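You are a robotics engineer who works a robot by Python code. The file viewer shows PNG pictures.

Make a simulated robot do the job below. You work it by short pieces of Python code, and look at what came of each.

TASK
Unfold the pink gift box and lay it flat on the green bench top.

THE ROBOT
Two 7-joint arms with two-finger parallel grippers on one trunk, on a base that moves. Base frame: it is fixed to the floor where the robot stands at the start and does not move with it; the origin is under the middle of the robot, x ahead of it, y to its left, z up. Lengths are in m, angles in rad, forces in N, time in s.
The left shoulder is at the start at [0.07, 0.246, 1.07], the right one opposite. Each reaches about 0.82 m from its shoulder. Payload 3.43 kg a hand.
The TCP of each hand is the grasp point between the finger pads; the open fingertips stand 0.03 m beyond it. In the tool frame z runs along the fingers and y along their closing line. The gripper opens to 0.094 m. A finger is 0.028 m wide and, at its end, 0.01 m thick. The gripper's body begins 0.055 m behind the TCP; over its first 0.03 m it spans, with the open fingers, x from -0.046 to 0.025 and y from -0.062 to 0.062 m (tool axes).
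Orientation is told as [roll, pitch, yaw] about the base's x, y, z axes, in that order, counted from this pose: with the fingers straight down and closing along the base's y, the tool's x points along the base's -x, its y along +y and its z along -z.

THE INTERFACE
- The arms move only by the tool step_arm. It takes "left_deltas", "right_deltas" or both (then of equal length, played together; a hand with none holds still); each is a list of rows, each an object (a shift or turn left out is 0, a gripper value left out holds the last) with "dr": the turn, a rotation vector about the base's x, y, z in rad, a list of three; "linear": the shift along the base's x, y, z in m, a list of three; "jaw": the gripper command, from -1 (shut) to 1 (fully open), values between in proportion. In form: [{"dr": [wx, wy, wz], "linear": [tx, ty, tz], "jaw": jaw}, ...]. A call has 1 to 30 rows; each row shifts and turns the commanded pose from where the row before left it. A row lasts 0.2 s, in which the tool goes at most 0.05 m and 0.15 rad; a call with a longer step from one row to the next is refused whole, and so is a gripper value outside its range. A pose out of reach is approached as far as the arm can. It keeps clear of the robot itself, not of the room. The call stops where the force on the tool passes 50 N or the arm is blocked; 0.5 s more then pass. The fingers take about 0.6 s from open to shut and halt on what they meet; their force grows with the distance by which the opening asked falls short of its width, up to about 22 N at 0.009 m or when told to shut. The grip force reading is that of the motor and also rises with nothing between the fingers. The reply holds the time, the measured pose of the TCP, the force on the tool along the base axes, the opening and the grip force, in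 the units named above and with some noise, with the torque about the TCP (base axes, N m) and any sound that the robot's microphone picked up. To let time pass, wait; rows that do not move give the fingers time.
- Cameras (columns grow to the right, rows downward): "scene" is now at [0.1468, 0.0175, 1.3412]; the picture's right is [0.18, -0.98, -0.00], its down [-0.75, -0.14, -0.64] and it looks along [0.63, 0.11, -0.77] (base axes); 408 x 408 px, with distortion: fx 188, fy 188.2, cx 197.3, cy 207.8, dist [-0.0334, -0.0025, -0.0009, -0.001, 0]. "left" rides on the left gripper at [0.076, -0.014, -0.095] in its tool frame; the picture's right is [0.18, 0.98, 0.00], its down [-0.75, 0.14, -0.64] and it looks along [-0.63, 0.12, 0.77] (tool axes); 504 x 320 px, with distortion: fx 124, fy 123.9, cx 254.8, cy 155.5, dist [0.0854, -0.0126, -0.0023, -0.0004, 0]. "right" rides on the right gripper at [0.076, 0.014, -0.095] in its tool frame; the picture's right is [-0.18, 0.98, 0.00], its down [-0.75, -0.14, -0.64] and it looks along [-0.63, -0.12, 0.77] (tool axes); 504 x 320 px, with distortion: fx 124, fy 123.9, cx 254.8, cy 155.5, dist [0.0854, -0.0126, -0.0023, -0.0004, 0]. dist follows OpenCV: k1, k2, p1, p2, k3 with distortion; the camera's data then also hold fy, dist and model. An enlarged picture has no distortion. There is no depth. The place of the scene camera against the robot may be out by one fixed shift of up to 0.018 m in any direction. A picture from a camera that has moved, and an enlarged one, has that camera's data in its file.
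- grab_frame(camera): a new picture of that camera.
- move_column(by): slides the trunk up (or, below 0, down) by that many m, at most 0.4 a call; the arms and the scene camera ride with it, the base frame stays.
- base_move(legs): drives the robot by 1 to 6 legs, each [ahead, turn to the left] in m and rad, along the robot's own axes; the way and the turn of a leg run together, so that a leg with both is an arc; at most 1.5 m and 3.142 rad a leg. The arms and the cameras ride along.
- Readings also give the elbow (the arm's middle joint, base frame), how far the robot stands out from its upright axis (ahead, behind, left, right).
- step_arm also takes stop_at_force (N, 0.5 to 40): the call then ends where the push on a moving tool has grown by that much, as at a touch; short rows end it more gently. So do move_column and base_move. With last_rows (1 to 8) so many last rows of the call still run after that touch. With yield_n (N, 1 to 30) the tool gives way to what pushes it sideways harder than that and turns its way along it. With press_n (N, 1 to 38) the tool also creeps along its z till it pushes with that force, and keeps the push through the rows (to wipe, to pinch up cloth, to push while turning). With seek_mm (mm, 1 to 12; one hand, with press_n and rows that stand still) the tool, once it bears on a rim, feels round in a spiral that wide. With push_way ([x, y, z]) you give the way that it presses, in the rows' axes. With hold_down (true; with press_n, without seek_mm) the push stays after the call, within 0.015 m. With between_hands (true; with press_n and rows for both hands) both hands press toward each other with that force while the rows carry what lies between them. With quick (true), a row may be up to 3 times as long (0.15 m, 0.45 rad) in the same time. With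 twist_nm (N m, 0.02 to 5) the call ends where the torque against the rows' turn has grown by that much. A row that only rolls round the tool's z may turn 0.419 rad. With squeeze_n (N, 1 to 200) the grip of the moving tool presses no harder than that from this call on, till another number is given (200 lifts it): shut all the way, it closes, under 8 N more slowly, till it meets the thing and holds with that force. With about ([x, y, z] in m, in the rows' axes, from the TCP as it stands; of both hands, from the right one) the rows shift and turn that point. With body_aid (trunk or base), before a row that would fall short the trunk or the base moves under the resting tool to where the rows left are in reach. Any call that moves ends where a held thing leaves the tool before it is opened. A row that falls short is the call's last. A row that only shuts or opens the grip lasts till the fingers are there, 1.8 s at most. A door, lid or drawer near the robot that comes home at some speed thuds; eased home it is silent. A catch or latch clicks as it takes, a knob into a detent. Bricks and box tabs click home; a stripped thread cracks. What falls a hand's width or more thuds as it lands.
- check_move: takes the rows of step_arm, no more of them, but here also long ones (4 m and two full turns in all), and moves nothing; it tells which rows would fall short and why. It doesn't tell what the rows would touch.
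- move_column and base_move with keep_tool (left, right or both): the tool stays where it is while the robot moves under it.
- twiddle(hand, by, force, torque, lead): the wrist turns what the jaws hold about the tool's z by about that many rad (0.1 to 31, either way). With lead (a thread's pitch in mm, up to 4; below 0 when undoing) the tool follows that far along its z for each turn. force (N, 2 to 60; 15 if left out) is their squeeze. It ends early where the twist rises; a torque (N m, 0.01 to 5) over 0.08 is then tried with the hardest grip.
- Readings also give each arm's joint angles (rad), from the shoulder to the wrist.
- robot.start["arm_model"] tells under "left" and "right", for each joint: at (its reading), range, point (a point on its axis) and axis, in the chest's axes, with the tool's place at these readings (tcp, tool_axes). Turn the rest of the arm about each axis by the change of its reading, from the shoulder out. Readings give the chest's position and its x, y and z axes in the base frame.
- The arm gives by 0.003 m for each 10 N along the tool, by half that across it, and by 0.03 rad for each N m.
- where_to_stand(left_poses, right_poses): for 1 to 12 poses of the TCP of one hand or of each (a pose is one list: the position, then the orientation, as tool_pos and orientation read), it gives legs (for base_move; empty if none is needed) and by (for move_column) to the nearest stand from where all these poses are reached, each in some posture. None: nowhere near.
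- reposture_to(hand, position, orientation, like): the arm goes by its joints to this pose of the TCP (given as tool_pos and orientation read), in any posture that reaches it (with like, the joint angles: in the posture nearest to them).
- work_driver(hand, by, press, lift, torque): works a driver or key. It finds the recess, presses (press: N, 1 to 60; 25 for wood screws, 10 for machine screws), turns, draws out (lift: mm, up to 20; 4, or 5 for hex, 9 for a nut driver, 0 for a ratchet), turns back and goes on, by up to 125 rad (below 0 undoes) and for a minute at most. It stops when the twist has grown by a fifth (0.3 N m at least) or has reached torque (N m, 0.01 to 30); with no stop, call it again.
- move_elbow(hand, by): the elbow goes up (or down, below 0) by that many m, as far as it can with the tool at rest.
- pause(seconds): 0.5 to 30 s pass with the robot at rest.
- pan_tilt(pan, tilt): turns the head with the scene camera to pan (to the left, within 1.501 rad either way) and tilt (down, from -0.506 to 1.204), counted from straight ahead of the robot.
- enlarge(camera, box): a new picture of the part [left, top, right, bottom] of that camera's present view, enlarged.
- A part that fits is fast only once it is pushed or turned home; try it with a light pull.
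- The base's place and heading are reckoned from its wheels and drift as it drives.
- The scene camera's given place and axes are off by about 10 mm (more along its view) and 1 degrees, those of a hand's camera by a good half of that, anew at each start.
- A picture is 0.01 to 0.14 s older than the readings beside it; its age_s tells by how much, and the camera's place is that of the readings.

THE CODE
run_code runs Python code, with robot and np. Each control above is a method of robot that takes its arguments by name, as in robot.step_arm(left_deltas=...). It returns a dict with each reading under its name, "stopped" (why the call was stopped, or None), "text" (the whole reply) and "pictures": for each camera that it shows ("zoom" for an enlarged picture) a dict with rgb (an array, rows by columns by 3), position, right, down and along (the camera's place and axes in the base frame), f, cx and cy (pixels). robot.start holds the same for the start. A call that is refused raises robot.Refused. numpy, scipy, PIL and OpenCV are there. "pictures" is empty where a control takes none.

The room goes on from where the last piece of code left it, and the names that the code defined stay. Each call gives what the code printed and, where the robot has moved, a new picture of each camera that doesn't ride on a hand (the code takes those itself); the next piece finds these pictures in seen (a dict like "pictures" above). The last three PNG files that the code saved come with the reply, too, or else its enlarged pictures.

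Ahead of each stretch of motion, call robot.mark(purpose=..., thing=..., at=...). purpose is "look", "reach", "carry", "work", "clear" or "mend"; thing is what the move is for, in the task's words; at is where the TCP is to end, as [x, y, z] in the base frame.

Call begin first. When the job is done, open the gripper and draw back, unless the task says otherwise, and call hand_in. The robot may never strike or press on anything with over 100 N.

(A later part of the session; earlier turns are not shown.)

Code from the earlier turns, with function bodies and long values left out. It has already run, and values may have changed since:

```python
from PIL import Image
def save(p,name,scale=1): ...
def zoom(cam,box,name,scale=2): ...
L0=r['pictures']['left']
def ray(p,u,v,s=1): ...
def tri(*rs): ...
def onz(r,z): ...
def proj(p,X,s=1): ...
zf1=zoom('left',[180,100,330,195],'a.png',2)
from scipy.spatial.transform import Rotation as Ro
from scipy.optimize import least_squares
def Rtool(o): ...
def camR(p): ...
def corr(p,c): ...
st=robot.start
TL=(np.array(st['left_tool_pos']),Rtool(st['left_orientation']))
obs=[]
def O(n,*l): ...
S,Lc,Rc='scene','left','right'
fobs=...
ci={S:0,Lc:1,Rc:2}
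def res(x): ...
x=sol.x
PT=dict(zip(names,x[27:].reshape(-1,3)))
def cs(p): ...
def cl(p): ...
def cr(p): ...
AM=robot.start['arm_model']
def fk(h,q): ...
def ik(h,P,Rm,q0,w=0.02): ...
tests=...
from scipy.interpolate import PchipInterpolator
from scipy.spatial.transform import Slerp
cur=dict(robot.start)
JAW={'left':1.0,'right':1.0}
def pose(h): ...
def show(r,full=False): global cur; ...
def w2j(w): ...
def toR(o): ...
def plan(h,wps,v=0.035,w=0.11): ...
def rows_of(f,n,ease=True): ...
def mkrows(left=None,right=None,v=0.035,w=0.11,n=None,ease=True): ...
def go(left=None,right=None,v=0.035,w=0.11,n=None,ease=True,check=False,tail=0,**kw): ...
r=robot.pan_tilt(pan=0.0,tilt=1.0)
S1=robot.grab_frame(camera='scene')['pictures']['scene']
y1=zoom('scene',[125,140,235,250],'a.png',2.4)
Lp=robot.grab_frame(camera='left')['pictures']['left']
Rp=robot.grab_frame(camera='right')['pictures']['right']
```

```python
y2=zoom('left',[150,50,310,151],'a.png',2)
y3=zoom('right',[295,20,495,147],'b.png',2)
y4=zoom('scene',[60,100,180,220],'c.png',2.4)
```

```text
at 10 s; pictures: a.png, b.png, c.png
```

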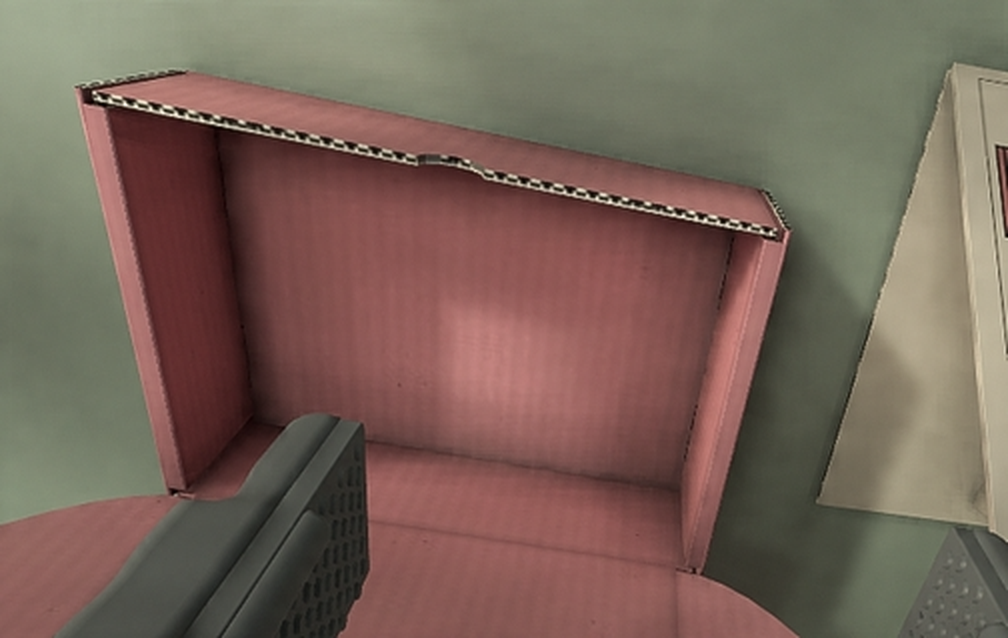

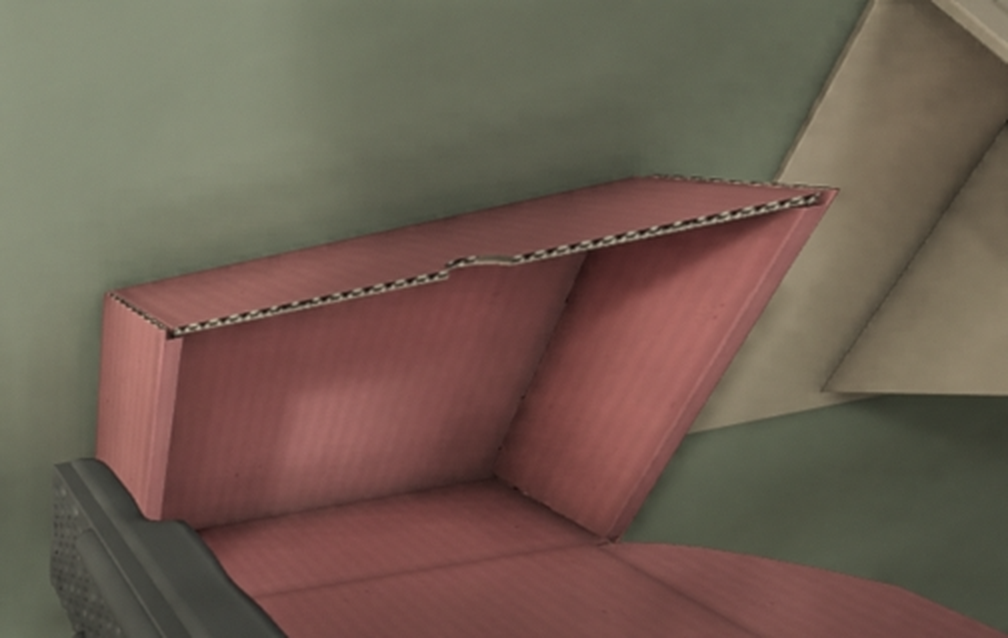

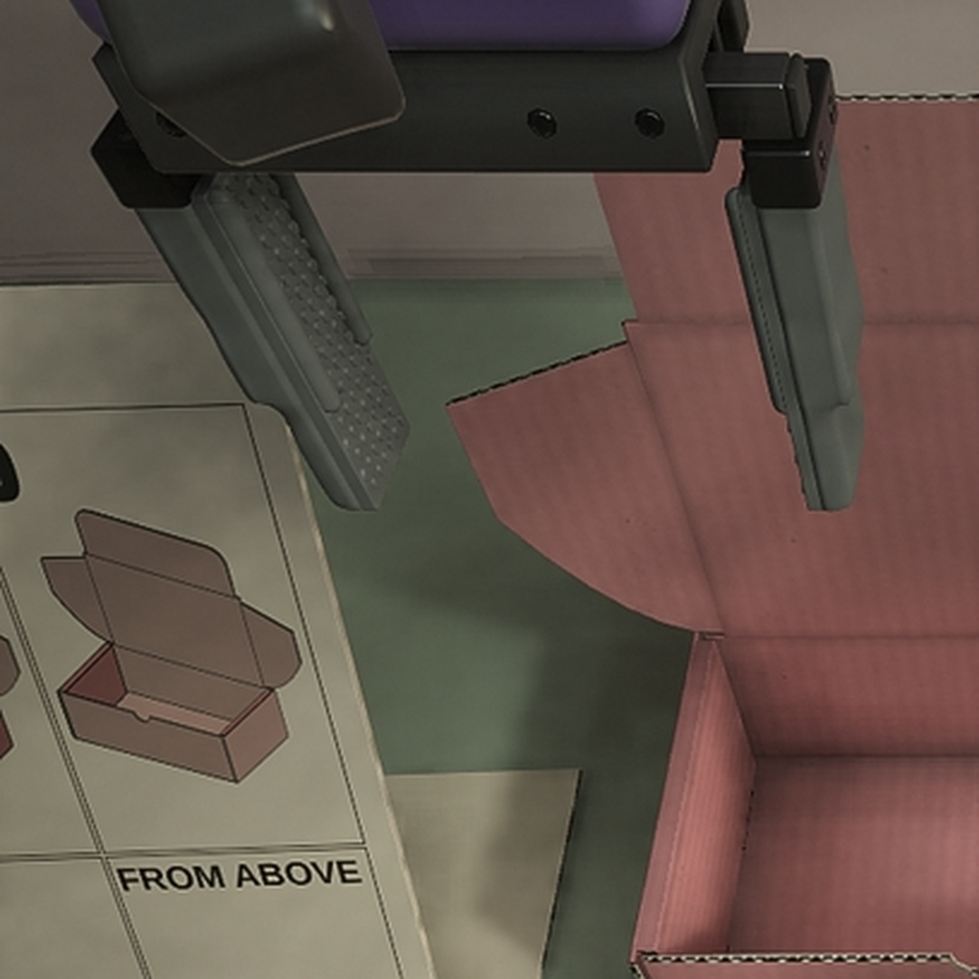

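```python
y5=zoom('scene',[250,125,400,275],'a.png',2.4)
y6=zoom('scene',[70,170,170,270],'b.png',2.4)
```

```text
at 10 s; pictures: a.png, b.png
```

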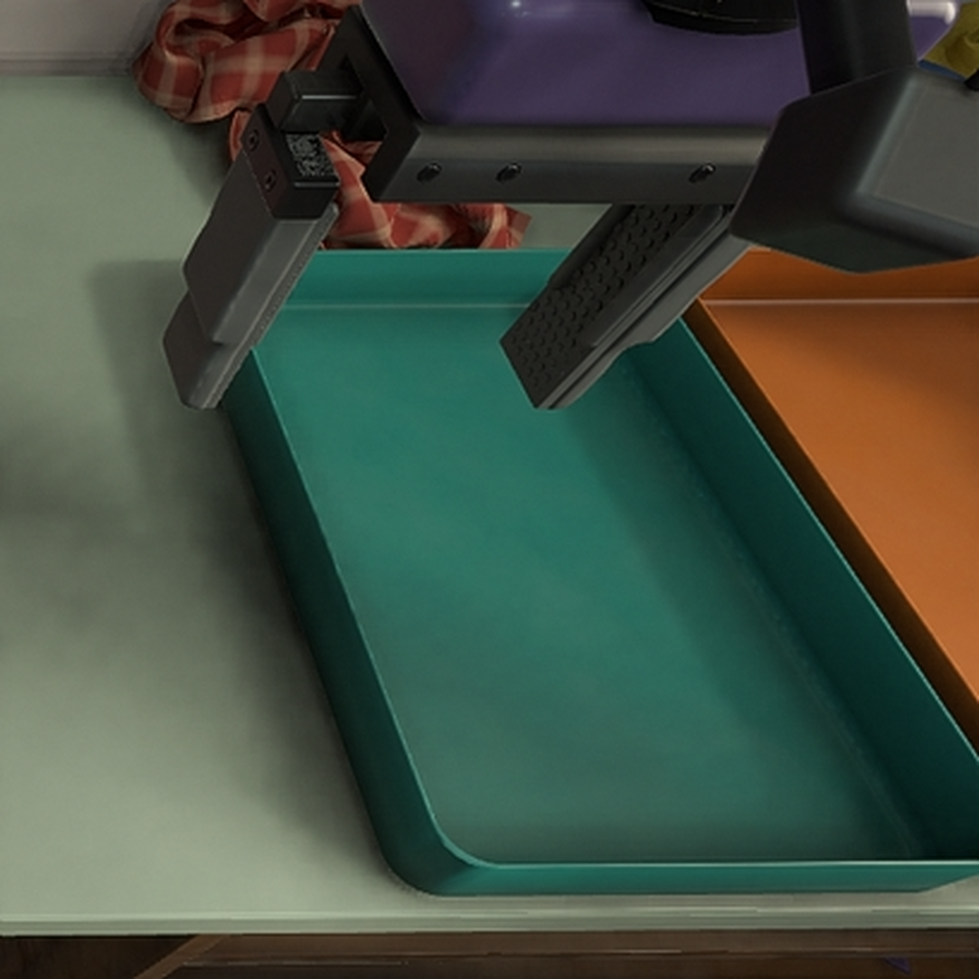

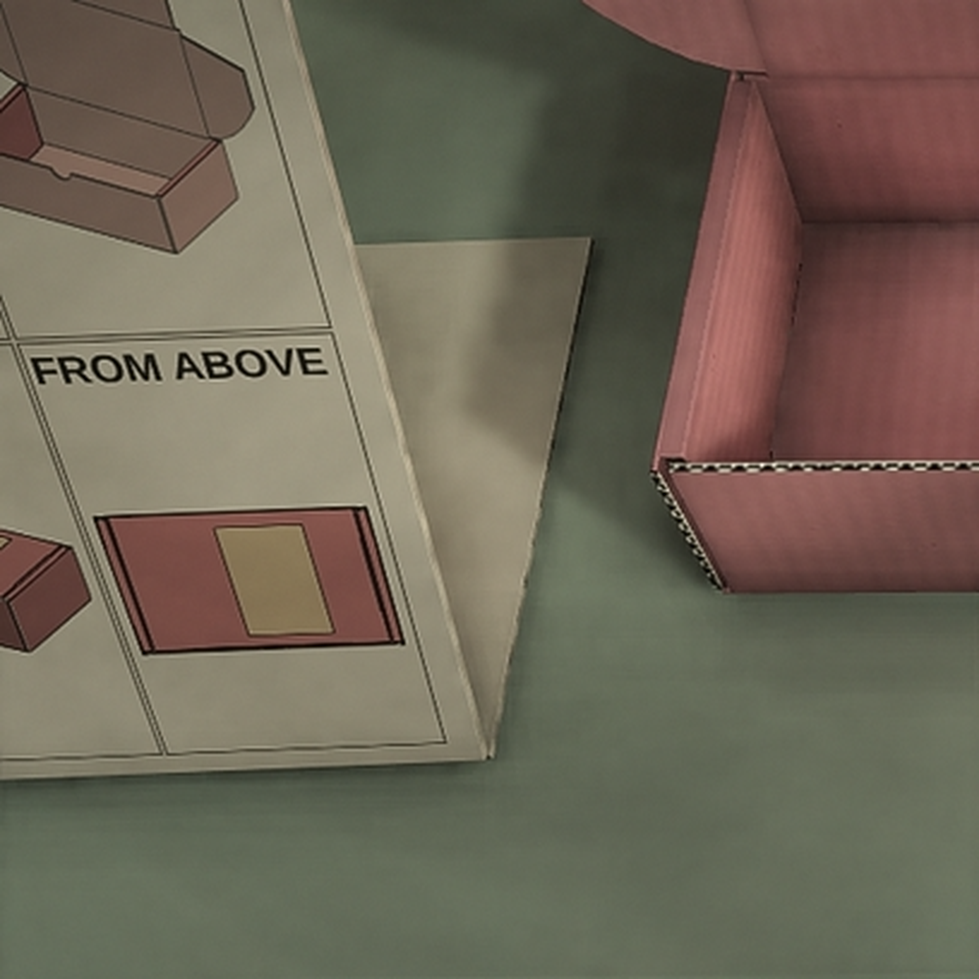

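```python
obs1=list(obs); fobs1=list(fobs); obs=[]
TL2=pose('left'); TR2=pose('right')
O('nR',(S,y1,534,691,2.4),(Lc,y2,418,159,2),(Rc,y3,449,273,2))
O('nL',(S,y1,459,692,2.4),(Lc,y2,484,174,2),(Rc,y3,514,260,2))
O('fBR',(S,y1,809,464,2.4),(Lc,y2,252,416,2))
O('fBL',(S,y1,241,467,2.4),(Lc,y2,681,490,2),(Rc,y3,495,475,2))
O('FBR',(S,y1,867,803,2.4),(Lc,y2,180,70,2),(Rc,y3,107,293,2))
O('FBL',(S,y1,160,806,2.4),(Lc,y2,766,189,2),(Rc,y3,647,175,2))
O('FTR',(S,y1,893,690,2.4),(Lc,y2,76,87,2),(Rc,y3,165,332,2))
O('FTL',(S,y1,100,697,2.4),(Lc,y2,790,230,2),(Rc,y3,838,189,2))
O('BTR',(S,y1,856,333,2.4),(Lc,y2,166,489,2))
O('BTL',(S,y1,171,335,2.4),(Lc,y2,704,567,2))
O('lidTL',(S,y4,623,321,2.4))
O('cBR',(S,y6,490,759,2.4),(Lc,y2,953,63,2))
O('cBack',(S,y6,591,238,2.4),(Lc,y2,818,501,2))
O('cf1',(S,y6,446,742,2.4),(Lc,y2,978,79,2))
O('cf2',(S,y4,245,404,2.4))
O('a1',(S,y6,366,507,2.4)); O('a2',(S,y6,404,644,2.4)); O('a3',(S,y6,95,517,2.4)); O('a4',(S,y6,143,654,2.4))
O('spot',(S,y1,621,534,2.4),(Lc,y2,399,385,2),(Rc,y3,237,476,2))
obs2=obs
fobs2=[(TL2,1,1,S,y4,377,510,2.4),(TL2,-1,1,S,y4,410,430,2.4),(TL2,1,-1,S,y4,807,509,2.4),(TR2,1,-1,S,y5,533,407,2.4),(TR2,-1,-1,S,y5,500,342,2.4),(TR2,1,1,S,y5,216,407,2.4),(TL2,1,-1,Lc,y2,362,422,2),(TL2,-1,-1,Lc,y2,369,569,2)]
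names=sorted({o[0] for o in obs1+obs2})
X0=np.array([PT[k] if k in PT else tri(*[ray(p,u,v,s) for n,c,p,u,v,s in obs2 if n==k])[0] for k in names])
def corr2(p,c,sh):
    q=corr(p,c); q['position']=q['position']+sh; return q
def res(x):
    C=x[:18].reshape(3,6); a,w,b=x[18:21]; sh=x[21:24]; dr=x[24:27]; X=x[27:].reshape(-1,3); out=[]
    X1=(Ro.from_rotvec([0,0,dr[2]]).apply(X-[0.16,-0.23,0]))+[0.16+dr[0],-0.23+dr[1],0]
    cc=lambda c,p: corr2(p,C[ci[c]],sh if c==S else 0)
    for OB,XX in((obs1,X1),(obs2,X)):
        for n,c,p,u,v,s in OB: out+=list((proj(cc(c,p),XX[names.index(n)],s)[0]-[u,v])/2.0)
    for T,sx,sy,c,p,u,v,s in fobs1+fobs2:
        P=T[0]+T[1]@np.array([sx*a,sy*w,b]); out+=list((proj(cc(c,p),P,s)[0]-[u,v])/(4 if c==S else 2.5))
    out+=list(C[0,:3]/0.010)+list(C[0,3:]/0.015)+list(C[1:,:3].ravel()/0.005)+list(C[1:,3:].ravel()/0.009)+list(sh/0.01)+list(dr/0.02)
    out+=[(a-0.013)/0.002,(w-0.047)/0.0007,(b-0.03)/0.001]
    g=lambda n:X[names.index(n)]
    out+=[(g('FTR')[2]-g('FTL')[2])/0.001,(g('FBR')[2]-g('FBL')[2])/0.001,(g('BTR')[2]-g('FTR')[2])/0.002,(g('BTL')[2]-g('BTR')[2])/0.001,(g('cBR')[2]-g('FBL')[2])/0.003,(g('fBR')[2]-g('FBL')[2]-0.002)/0.002,(g('fBR')[2]-g('fBL')[2])/0.001]
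    return np.array(out)
x0=np.r_[x[:21],np.zeros(6),X0.ravel()]
sol=least_squares(res,x0,x_scale=0.01,loss='soft_l1'); x2=sol.x
print(sol.cost,x2[:18].reshape(3,6),x2[18:27])
CC={k:x2[:18].reshape(3,6)[i] for k,i in ci.items()}; SH=x2[21:24]
def cs(p): return corr2(p,CC['scene'],SH)
PT=dict(zip(names,x2[27:].reshape(-1,3)))
for k,v in PT.items(): print(k,v)
print(np.round(sol.fun,1))
ZB=float(PT['FBL'][2]+PT['FBR'][2])/2
print('tray foot',[onz(ray(cs(y5),u,v,2.4),ZB) for u,v in[(225,410),(310,640),(385,865),(440,895)]])
print('bench front',[onz(ray(cs(y5),u,v,2.4),ZB) for u,v in[(0,917),(970,917)]],'back',onz(ray(cs(y5),60,78,2.4),ZB),onz(ray(cs(y4),480,280,2.4),ZB))
print('spine', [onz(ray(cs(y1),u,v,2.4),PT['FTR'][2]) for u,v in[(832,335),(855,335),(864,678),(891,678),(172,338),(195,338),(104,682),(131,682)]])
```

```text
56.59809452264867 [[-0.0146 -0.0023  0.0174  0.0097 -0.0028 -0.001 ]
 [-0.     -0.0032  0.0078 -0.0055  0.001  -0.0005]
 [-0.0023  0.0029 -0.0046 -0.0078  0.0044  0.0066]] [ 0.0137  0.0481  0.0299 -0.0022  0.005  -0.0151  0.0033 -0.0032  0.0028]
BTL [ 0.6954 -0.0364  0.8738]
BTR [ 0.7009 -0.2727  0.8737]
FBL [ 0.5527 -0.0399  0.7987]
FBR [ 0.5577 -0.2755  0.7976]
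FTL [ 0.5522 -0.0401  0.8734]
FTR [ 0.5571 -0.2755  0.8729]
a1 [0.538  0.0347 0.8764]
a2 [0.5156 0.0332 0.8379]
a3 [0.5345 0.1073 0.8754]
a4 [0.5116 0.1057 0.8374]
cBR [0.4967 0.0183 0.7991]
cBack [0.6893 0.0296 0.7983]
cTR [0.6443 0.0265 1.0652]
cf1 [0.4989 0.0285 0.8066]
cf2 [0.6298 0.0347 1.0375]
fBL [ 0.6943 -0.046   0.8027]
fBR [ 0.697  -0.2628  0.8029]
g23 [0.6176 0.2781 1.0369]
g34 [0.6216 0.1966 1.0372]
lidTL [ 0.6958 -0.0488  1.0161]
nL [ 0.5554 -0.1463  0.8726]
nR [ 0.5557 -0.1688  0.8725]
spot [ 0.6687 -0.1918  0.7975]
[-0.4 -0.3 -0.5 -0.1 -0.1  0.4 -0.4  1.1  0.   0.8 -0.9  1.4 -0.4 -2.9 -0.4 -0.5  0.8 -1.2  0.9 -1.3 -0.1  0.3 -0.  -0.5  0.   0.2 -0.9  0.9 -2.6
  1.1 -0.2 -0.3 -0.4 -0.9  0.4 -0.9  0.4  1.   0.1 -0.7  0.4 -0.3  0.2 -0.3 -0.   0.2  0.4 -0.7 -0.1  1.   0.3 -0.7  0.2 -0.5 -0.6  0.1 -0.4  0.9
  1.  -0.1  0.3 -0.1  0.5  0.5 -0.3  1.   0.7 -0.6 -0.7 -0.  -0.3  0.9  0.4 -1.7 -0.1 -0.1  0.1  0.1 -0.1  0.1  0.2  0.4  0.2 -0.1  0.2 -0.1  0.1
 -0.   0.1 -0.   0.2  0.7 -0.7  0.9  0.4 -0.9 -0.   0.2  0.2  0.4 -0.2 -0.8  0.8  1.  -0.2  0.5 -0.4 -0.1 -0.7 -0.7  0.2  0.5 -1.3  0.1  0.4  0.3
 -0.6 -0.9  1.3  0.6 -0.   0.9 -0.1 -0.4 -0.5  0.8 -0.1  1.5 -0.2 -1.6  0.9 -0.2 -0.7  1.4  0.3 -0.2 -0.2 -1.2  0.4  0.5 -0.2  0.7 -0.3  0.9 -0.1
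 -0.  -0.3  0.1 -0.6  0.1  0.  -0.   0.  -0.   0.5 -0.   0.9 -0.4 -0.2 -0.  -0.3 -0.2  0.2 -0.3  0.1  0.1  0.2  0.2  0.6 -0.4  0.6  0.1  0.  -1.
 -0.7 -1.2 -0.4 -0.6  1.  -1.7 -0.2 -0.7  0.7  0.1  1.  -0.1 -0.2  0.8 -0.3 -2.5  0.4  0.3 -0.   0.  -0.3  0.1  0.4  0.2 -0.1 -0.3  0.6  0.4 -0.1
 -1.1 -0.3 -1.7  0.5 -1.  -0.1  0.3 -0.8 -0.4 -1.   0.1  0.   6.9 -0.   6.3 -1.5 -0.2  1.7  0.6 -0.2 -0.1 -0.  -0.6  1.6 -0.5  0.6 -0.9 -0.6  0.1
 -0.1 -0.9  0.5  0.7 -0.2  0.5 -1.5  0.2 -0.2  0.1  0.3  1.5 -0.1 -0.5 -1.1  0.4  0.1  0.1  1.1  0.3]
tray foot [array([ 0.7288, -0.5111,  0.7982]), array([ 0.5794, -0.5164,  0.7982]), array([ 0.4657, -0.5168,  0.7982]), array([ 0.4526, -0.5366,  0.7982])]
bench front [array([ 0.4407, -0.3415,  0.7982]), array([ 0.446 , -0.7638,  0.7982])] back [ 1.0404 -0.4695  0.7982] [1.0288 0.1571 0.7982]
spine [array([ 0.6995, -0.2646,  0.8729]), array([ 0.6996, -0.2725,  0.8729]), array([ 0.5617, -0.2674,  0.8729]), array([ 0.5618, -0.2755,  0.8729]), array([ 0.6955, -0.0366,  0.8729]), array([ 0.6956, -0.0446,  0.8729]), array([ 0.5576, -0.0396,  0.8729]), array([ 0.5577, -0.0477,  0.8729])]
at 10 s; pictures: none, as the robot has not moved
```

```python
for T,p,u,v in[(TL,zf1,202,125),(TL2,y2,362,422),(TL,L0,418,237),(TL2,Lp,418,237)]:
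    o,d=ray(p,u,v,2); print(T[1].T@(o-T[0]),T[1].T@d,p['f'],p['cx'],p['cy'],p['rgb'].shape)
ya=zoom('left',[180,100,330,195],'a.png',2); print(ya['f'],ya['cx'],ya['cy'],ya['rgb'].shape)
print(Image.open('a.png').size)
save(y2,'b.png',2); print(Image.open('b.png').size)
```

```text
[ 0.0757 -0.0147 -0.096 ] [-0.4347 -0.2476  0.8659] 421.9 251.1 185.2 (319, 504, 3)
[ 0.0776 -0.0152 -0.0942] [-0.4319 -0.2494  0.8668] 405.8 326.1 329.3 (319, 504, 3)
[ 0.0757 -0.0147 -0.096 ] [-0.4327 -0.2541  0.865 ] 124.0 254.8 155.5 (320, 504, 3)
[ 0.0776 -0.0152 -0.0942] [-0.4304 -0.2543  0.8661] 124.0 254.8 155.5 (320, 504, 3)
421.9 251.1 185.2 (319, 504, 3)
(1008, 638)
(1008, 638)
at 10 s; pictures: a.png, b.png
```

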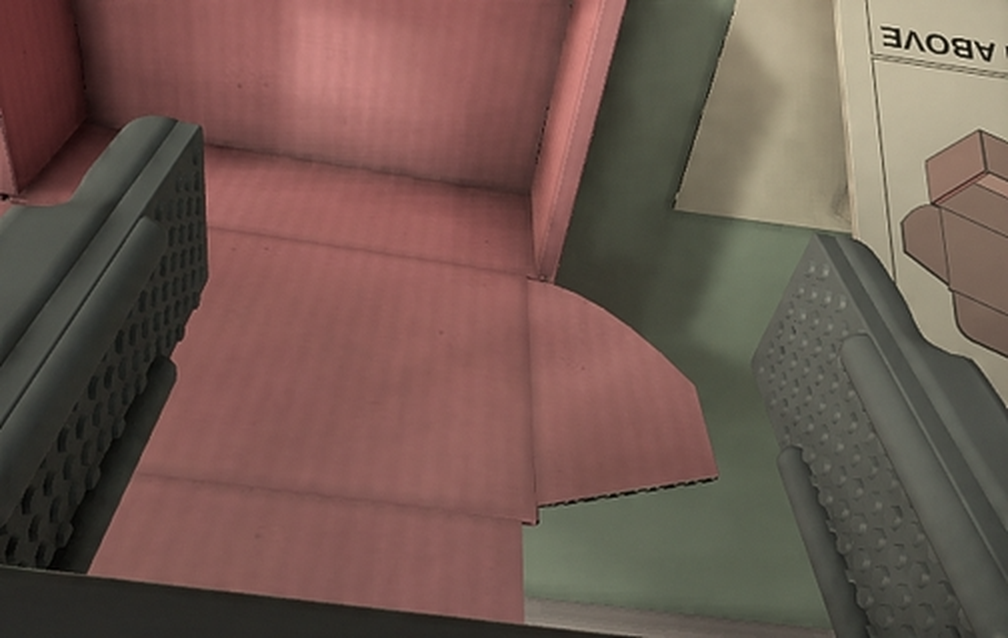

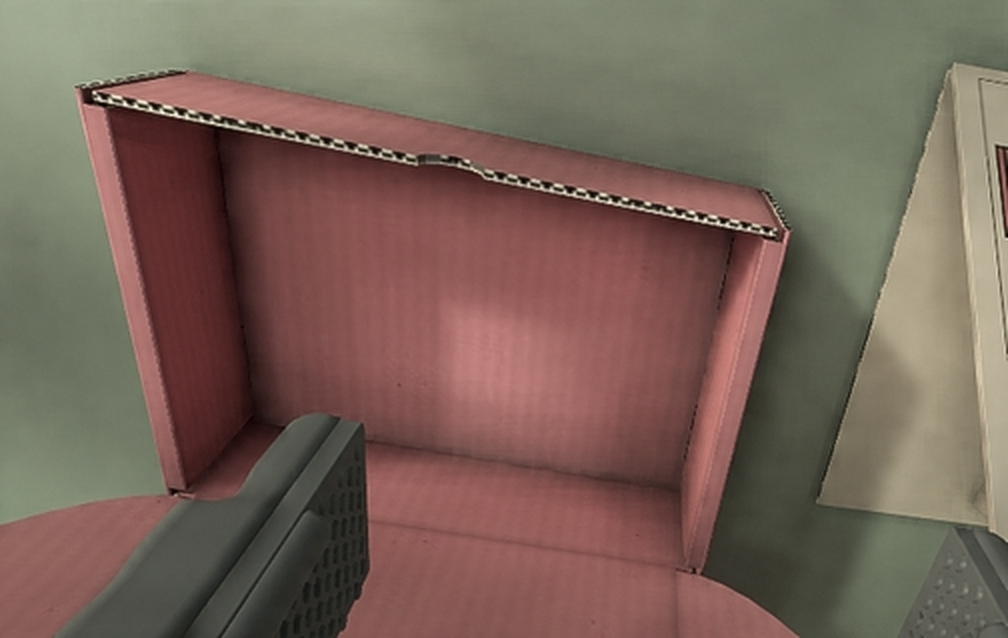

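```python
YAW=0.022
LW=[([0.600,-0.120,1.0],[0,0,YAW],1.0),([0.613,-0.124,0.92],None,None),([0.613,-0.124,0.845],None,None)]
RW=[([0.600,-0.310,0.99],[0,0,YAW],0.2),([0.625,-0.2705,0.93],None,-0.2),([0.625,-0.2705,0.915],None,None)]
go(left=LW,right=RW,check=True,v=0.028)
robot.mark(purpose='reach',thing='pink gift box',at=[0.613,-0.124,0.845])
r=go(left=LW,right=RW,v=0.028)
Rp=robot.grab_frame(camera='right')['pictures']['right']; save(Rp,'a.png',2)
Lp=robot.grab_frame(camera='left')['pictures']['left']; save(Lp,'b.png',2)
y1=zoom('scene',[120,120,270,270],'c.png',2.4)
```

```text
every row is in reach
t 12.5 stopped None
  left [0.613, -0.1252, 0.8436] [0.003, 0.005, 0.022] F [-0.4, -0.7, 0.1] T [0.02, 0.01, -0.02] w 0.0941 0.1
  right [0.6239, -0.2702, 0.9151] [-0.005, -0.003, 0.022] F [-0.2, -0.2, -0.8] T [-0.01, -0.03, 0.04] w 0.0384 0.0
  | left joints allow a turn about the tool's z of: [4.887, -2.269]
  | right joints allow a turn about the tool's z of: [0.873, -4.712]
at 12 s; pictures: scene, a.png, b.png, c.png
```

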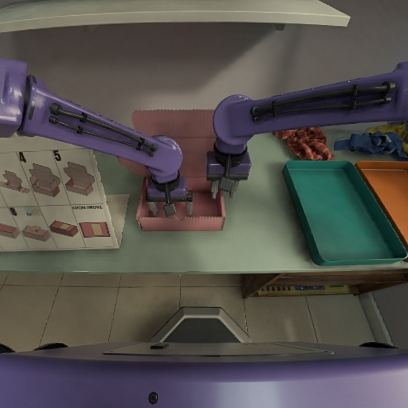

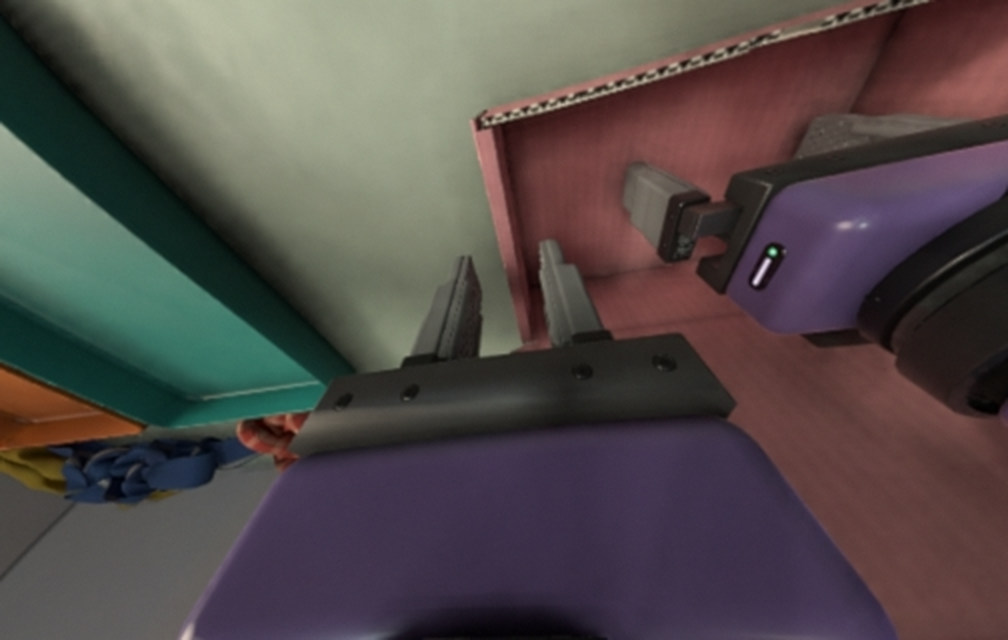

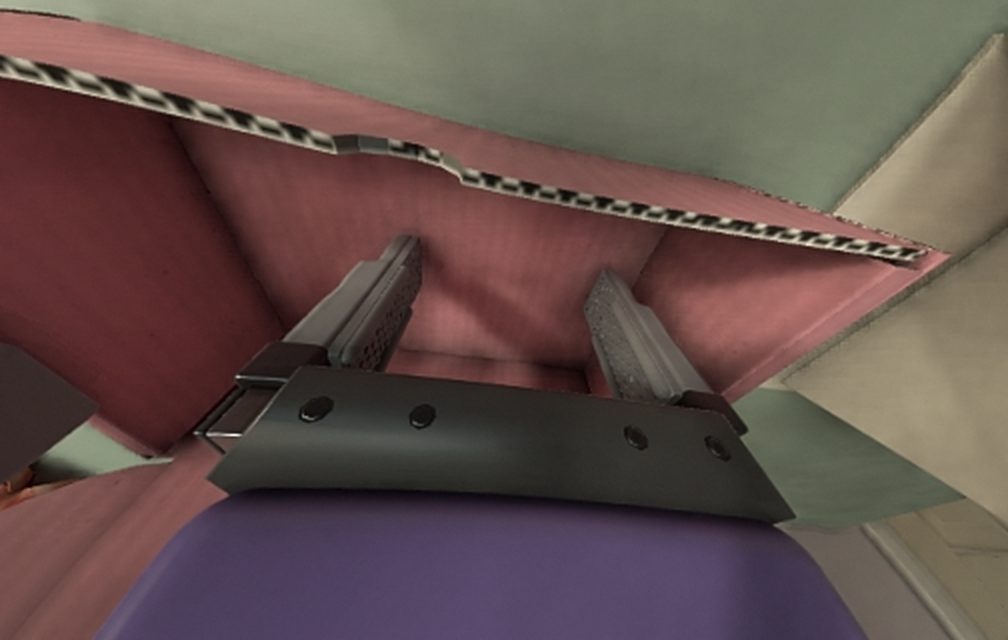

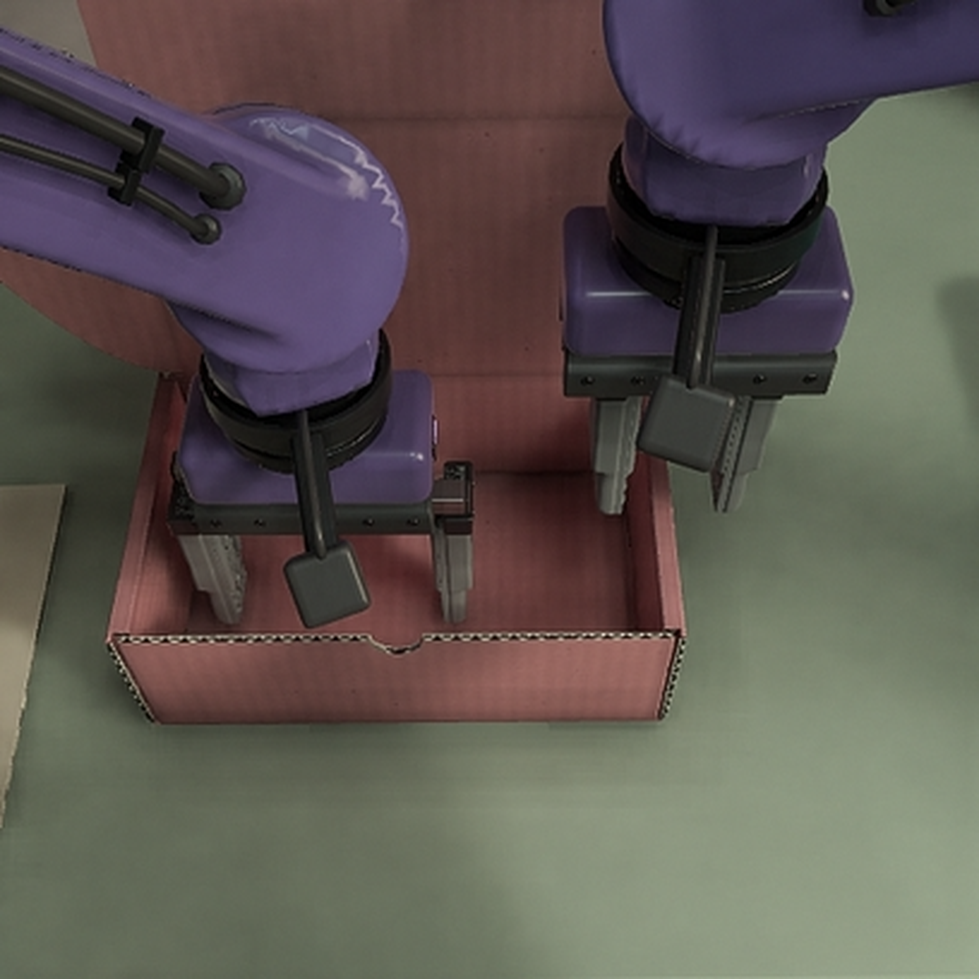

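```python
print([onz(ray(cr(Rp),u,v,2),0.873) for u,v in[(473,125),(493,128),(505,260),(521,260),(521,340),(533,340)]])
robot.mark(purpose='work',thing='pink gift box',at=[0.613,-0.135,0.830])
r=go(left=[([0.613,-0.135,0.837],None,None),([0.613,-0.135,0.822],None,None)],v=0.004,ease=False,stop_at_force=4)
```

```text
[array([ 0.5563, -0.2771,  0.873 ]), array([ 0.5587, -0.2685,  0.873 ]), array([ 0.6243, -0.275 ,  0.873 ]), array([ 0.626 , -0.2649,  0.873 ]), array([ 0.7003, -0.2753,  0.873 ]), array([ 0.702 , -0.2653,  0.873 ])]
t 14.3 stopped stopped in row 7 (left hand): the force on the tool changed by as much as was asked; the commanded pose now lies on the row's line, as far along as the tool got
  left [0.6134, -0.1347, 0.8328] [0.002, 0.004, 0.02] F [0.1, -0.1, 0.2] T [-0.01, -0.04, 0.02] w 0.0941 0.0
  right [0.6238, -0.2702, 0.9151] [-0.005, -0.003, 0.022] F [0.0, -0.1, -0.3] T [0.02, 0.03, -0.01] w 0.0384 0.1
  | left joints allow a turn about the tool's z of: [4.887, -2.094]
  | stopped in row 7 (left hand): the force on the tool changed by as much as was asked; the commanded pose now lies on the row's line, as far along as the tool got
at 14 s; pictures: scene
```

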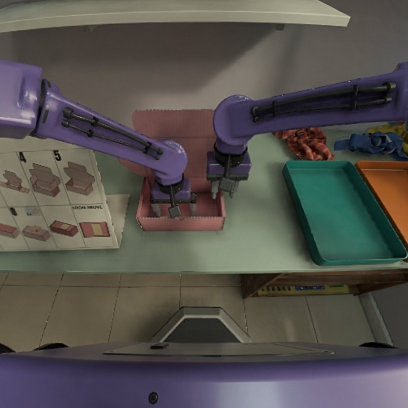

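```python
robot.mark(purpose='reach',thing='right side wall of the pink gift box',at=[0.624,-0.2705,0.880])
r=go(left=[([0.6134,-0.1347,0.8255],None,None)],right=[([0.624,-0.2705,0.880],[0,0,YAW],-0.55)],n=4,tail=2)
r=robot.step_arm(right_deltas=[{'jaw':-1}],squeeze_n=5); JAW['right']=-1; show(r)
Lz=zoom('left',[0,20,200,250],'a.png',2.5)
Rz=zoom('right',[190,30,330,190],'b.png',2.5)
```

```text
t 16.3 stopped None
  left [0.6128, -0.1355, 0.8321] [0.0, -0.004, 0.02] F [2.4, 2.2, 15.5] T [0.03, 0.04, 0.03] w 0.094 0.0
  right [0.6235, -0.2721, 0.8809] [0.004, -0.004, 0.02] F [0.0, 0.2, 0.6] T [-0.04, 0.01, 0.01] w 0.0214 0.0
  | left joints allow a turn about the tool's z of: [4.887, -2.094]
  | right joints allow a turn about the tool's z of: [0.873, -4.538]
t 17.6 stopped None
  left [0.6126, -0.1358, 0.8321] [0.0, -0.004, 0.02] F [2.0, -0.5, 15.1] T [0.1, 0.02, -0.03] w 0.094 0.0
  right [0.6231, -0.2703, 0.8824] [0.004, -0.002, 0.023] F [-0.3, 5.7, 1.6] T [0.06, -0.01, -0.01] w 0.0096 7.6
  | right joints allow a turn about the tool's z of: [0.873, -4.538]
at 18 s; pictures: scene, a.png, b.png
```

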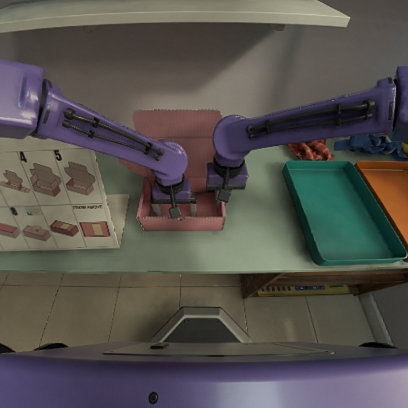

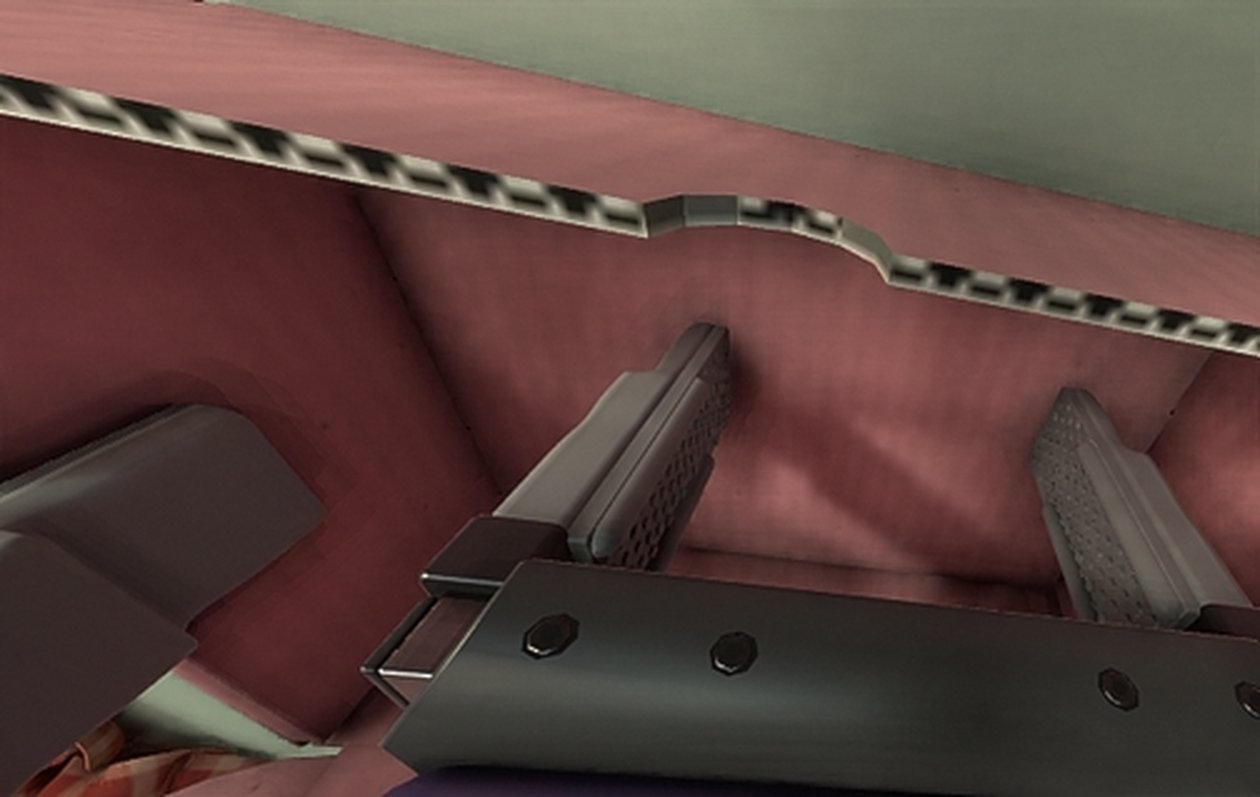

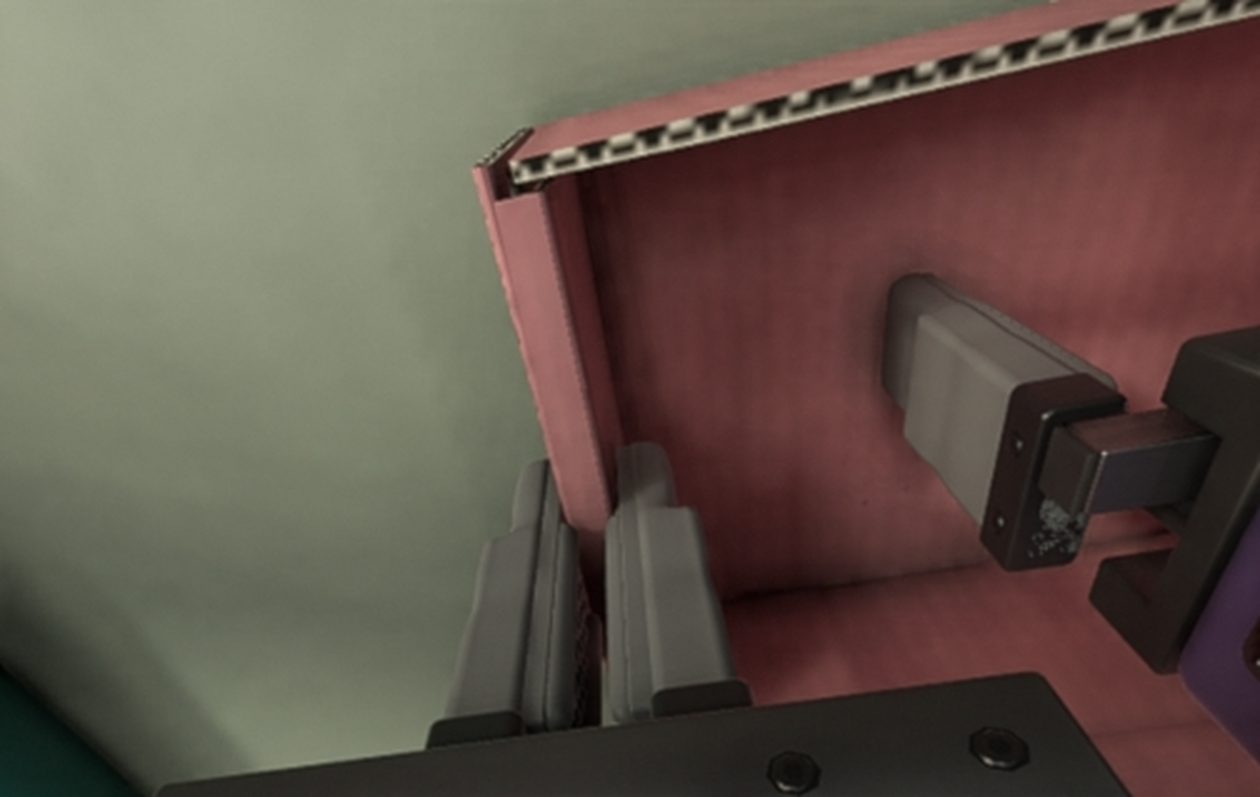

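```python
robot.mark(purpose='work',thing='right inner wall of the pink gift box',at=[0.623,-0.269,0.892])
r=robot.step_arm(left_deltas=[{'linear':[0,0,-0.0015]},{'linear':[0,0,-0.0015]}]+[{}]*3,right_deltas=[{'linear':[0,0.0012,0.0005]},{'linear':[0,0.0008,0.0015]},{'linear':[0,0,0.002]},{'linear':[0,0,0.002]},{'linear':[0,0,0.002]}]); show(r)
Lz=zoom('left',[0,20,200,250],'a.png',2.5)
Rz=zoom('right',[190,30,330,190],'b.png',2.5)
y1=zoom('scene',[170,170,250,250],'c.png',2.4)
```

```text
t 18.9 stopped None
  left [0.6126, -0.1359, 0.832] [0.0, -0.006, 0.02] F [0.6, 4.1, 24.3] T [0.06, 0.12, -0.02] w 0.094 0.1
  right [0.624, -0.2703, 0.886] [-0.001, 0.0, 0.022] F [-1.5, -0.7, -7.8] T [0.01, 0.01, -0.02] w 0.0096 7.7
  | left joints allow a turn about the tool's z of: [4.887, -2.094]
  | right joints allow a turn about the tool's z of: [0.698, -4.538]
at 19 s; pictures: scene, a.png, b.png, c.png
```

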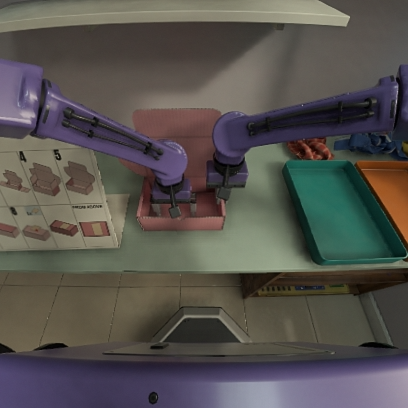

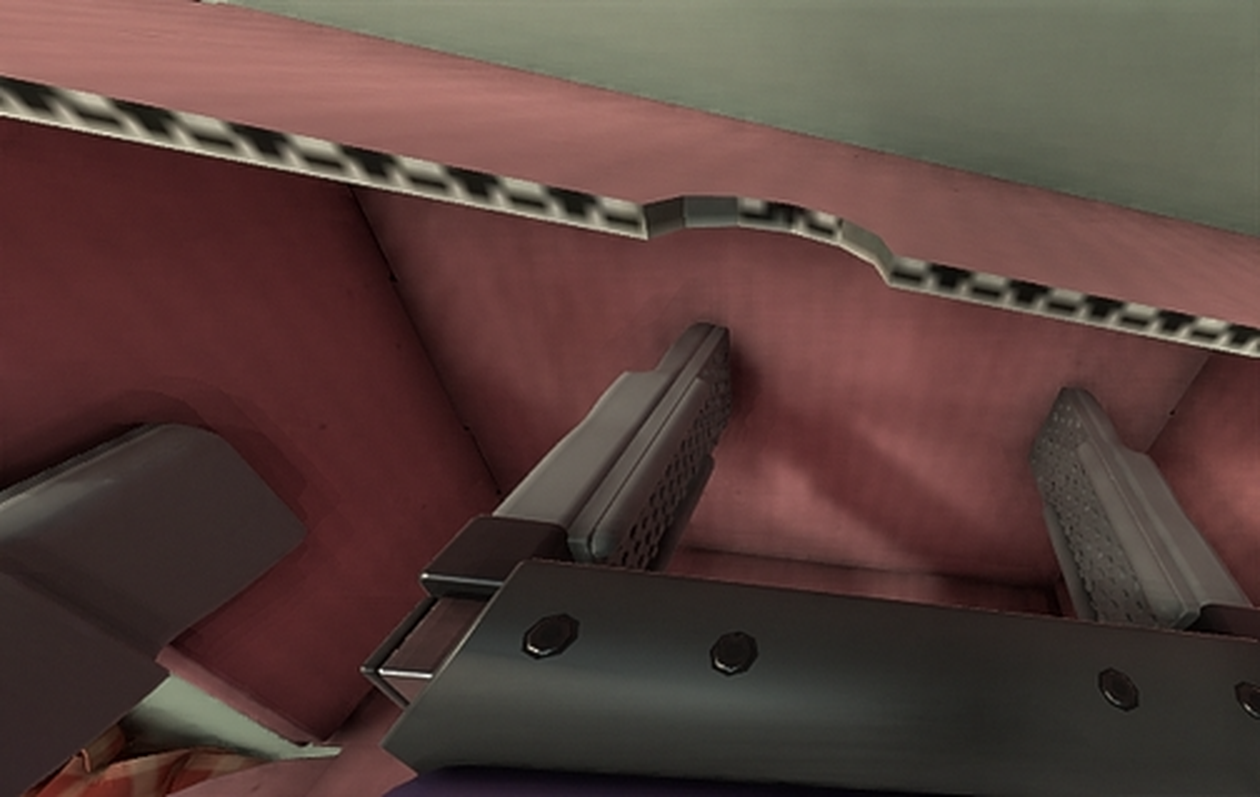

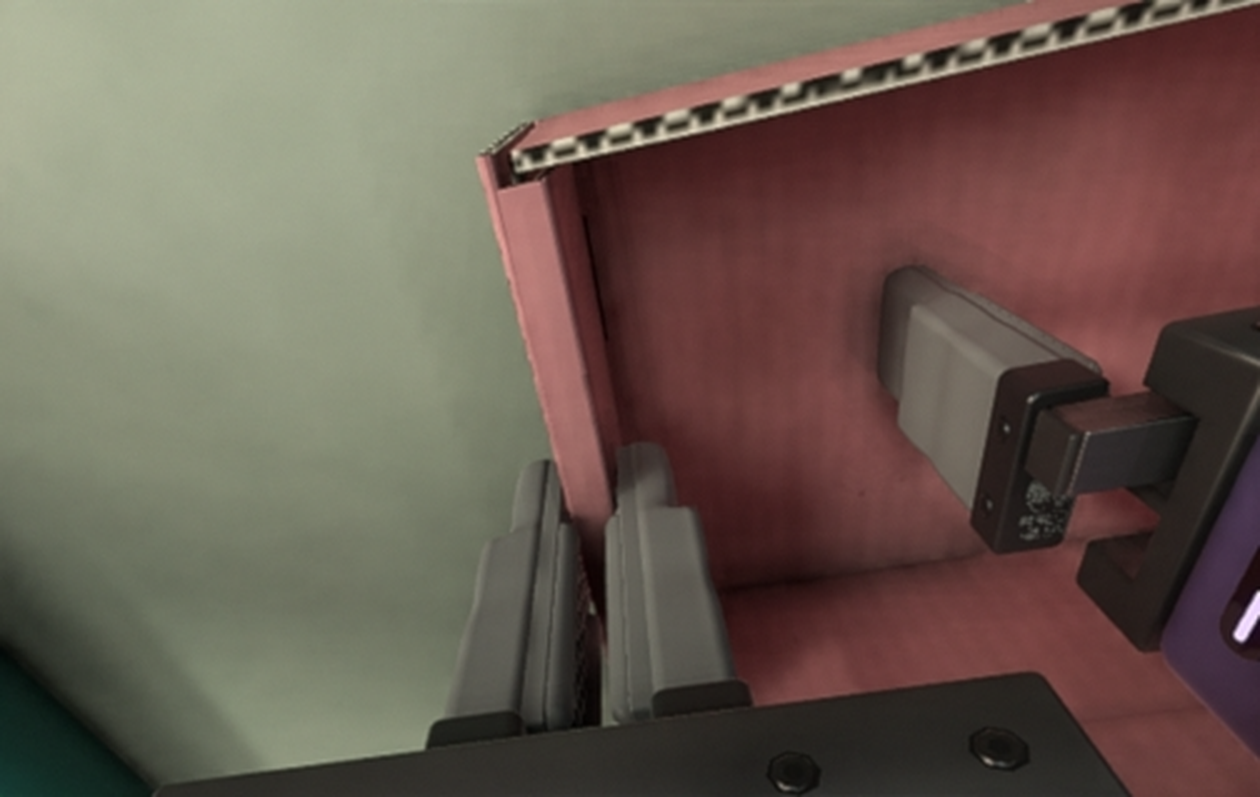

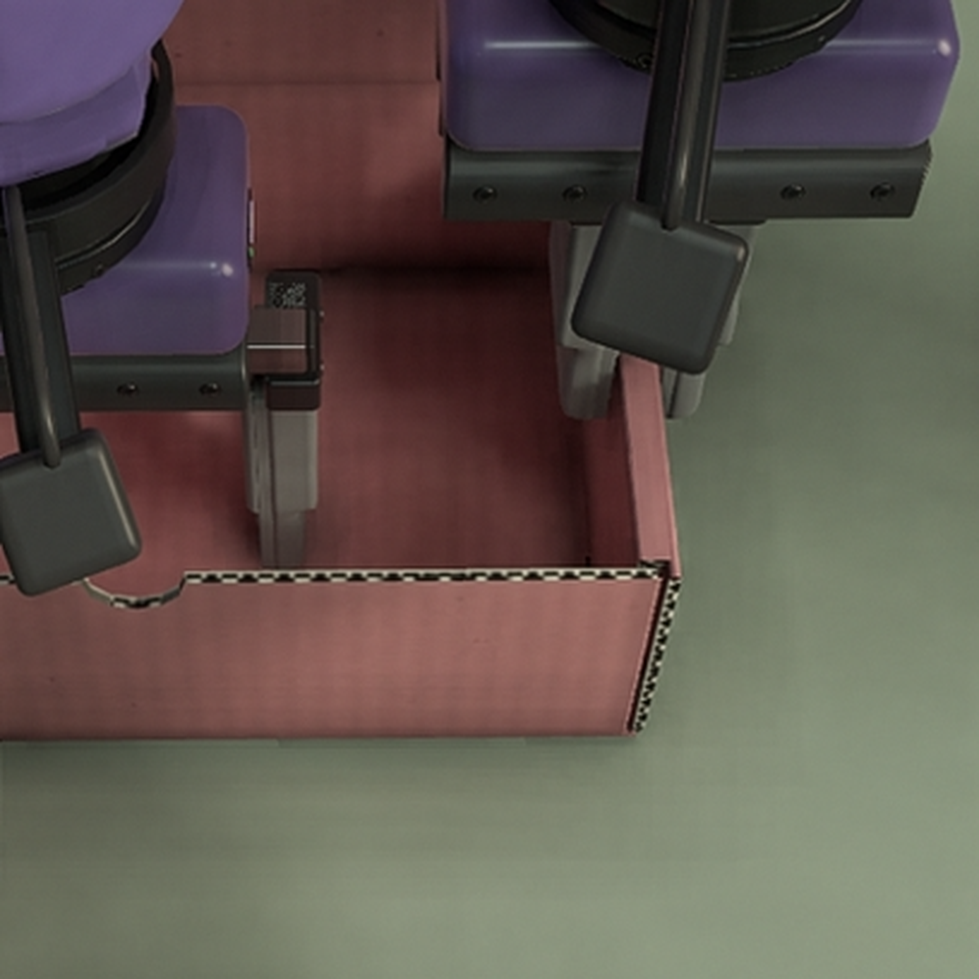

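```python
r=robot.step_arm(right_deltas=[{'linear':[0,0,0.002]}]*3); show(r)
Lz=zoom('left',[40,50,150,170],'a.png',2.5)
Rz=zoom('right',[220,40,310,150],'b.png',2.5)
y1=zoom('scene',[170,170,250,250],'c.png',2.4)
```

```text
t 19.9 stopped None
  left [0.6127, -0.136, 0.832] [0.0, -0.006, 0.02] F [0.7, 4.4, 24.3] T [0.0, 0.07, 0.01] w 0.094 0.1
  right [0.6267, -0.2703, 0.8921] [-0.002, 0.0, 0.022] F [-1.6, -1.4, -8.3] T [-0.04, 0.06, 0.02] w 0.0096 7.8
  | right joints allow a turn about the tool's z of: [0.698, -4.538]
at 20 s; pictures: scene, a.png, b.png, c.png
```

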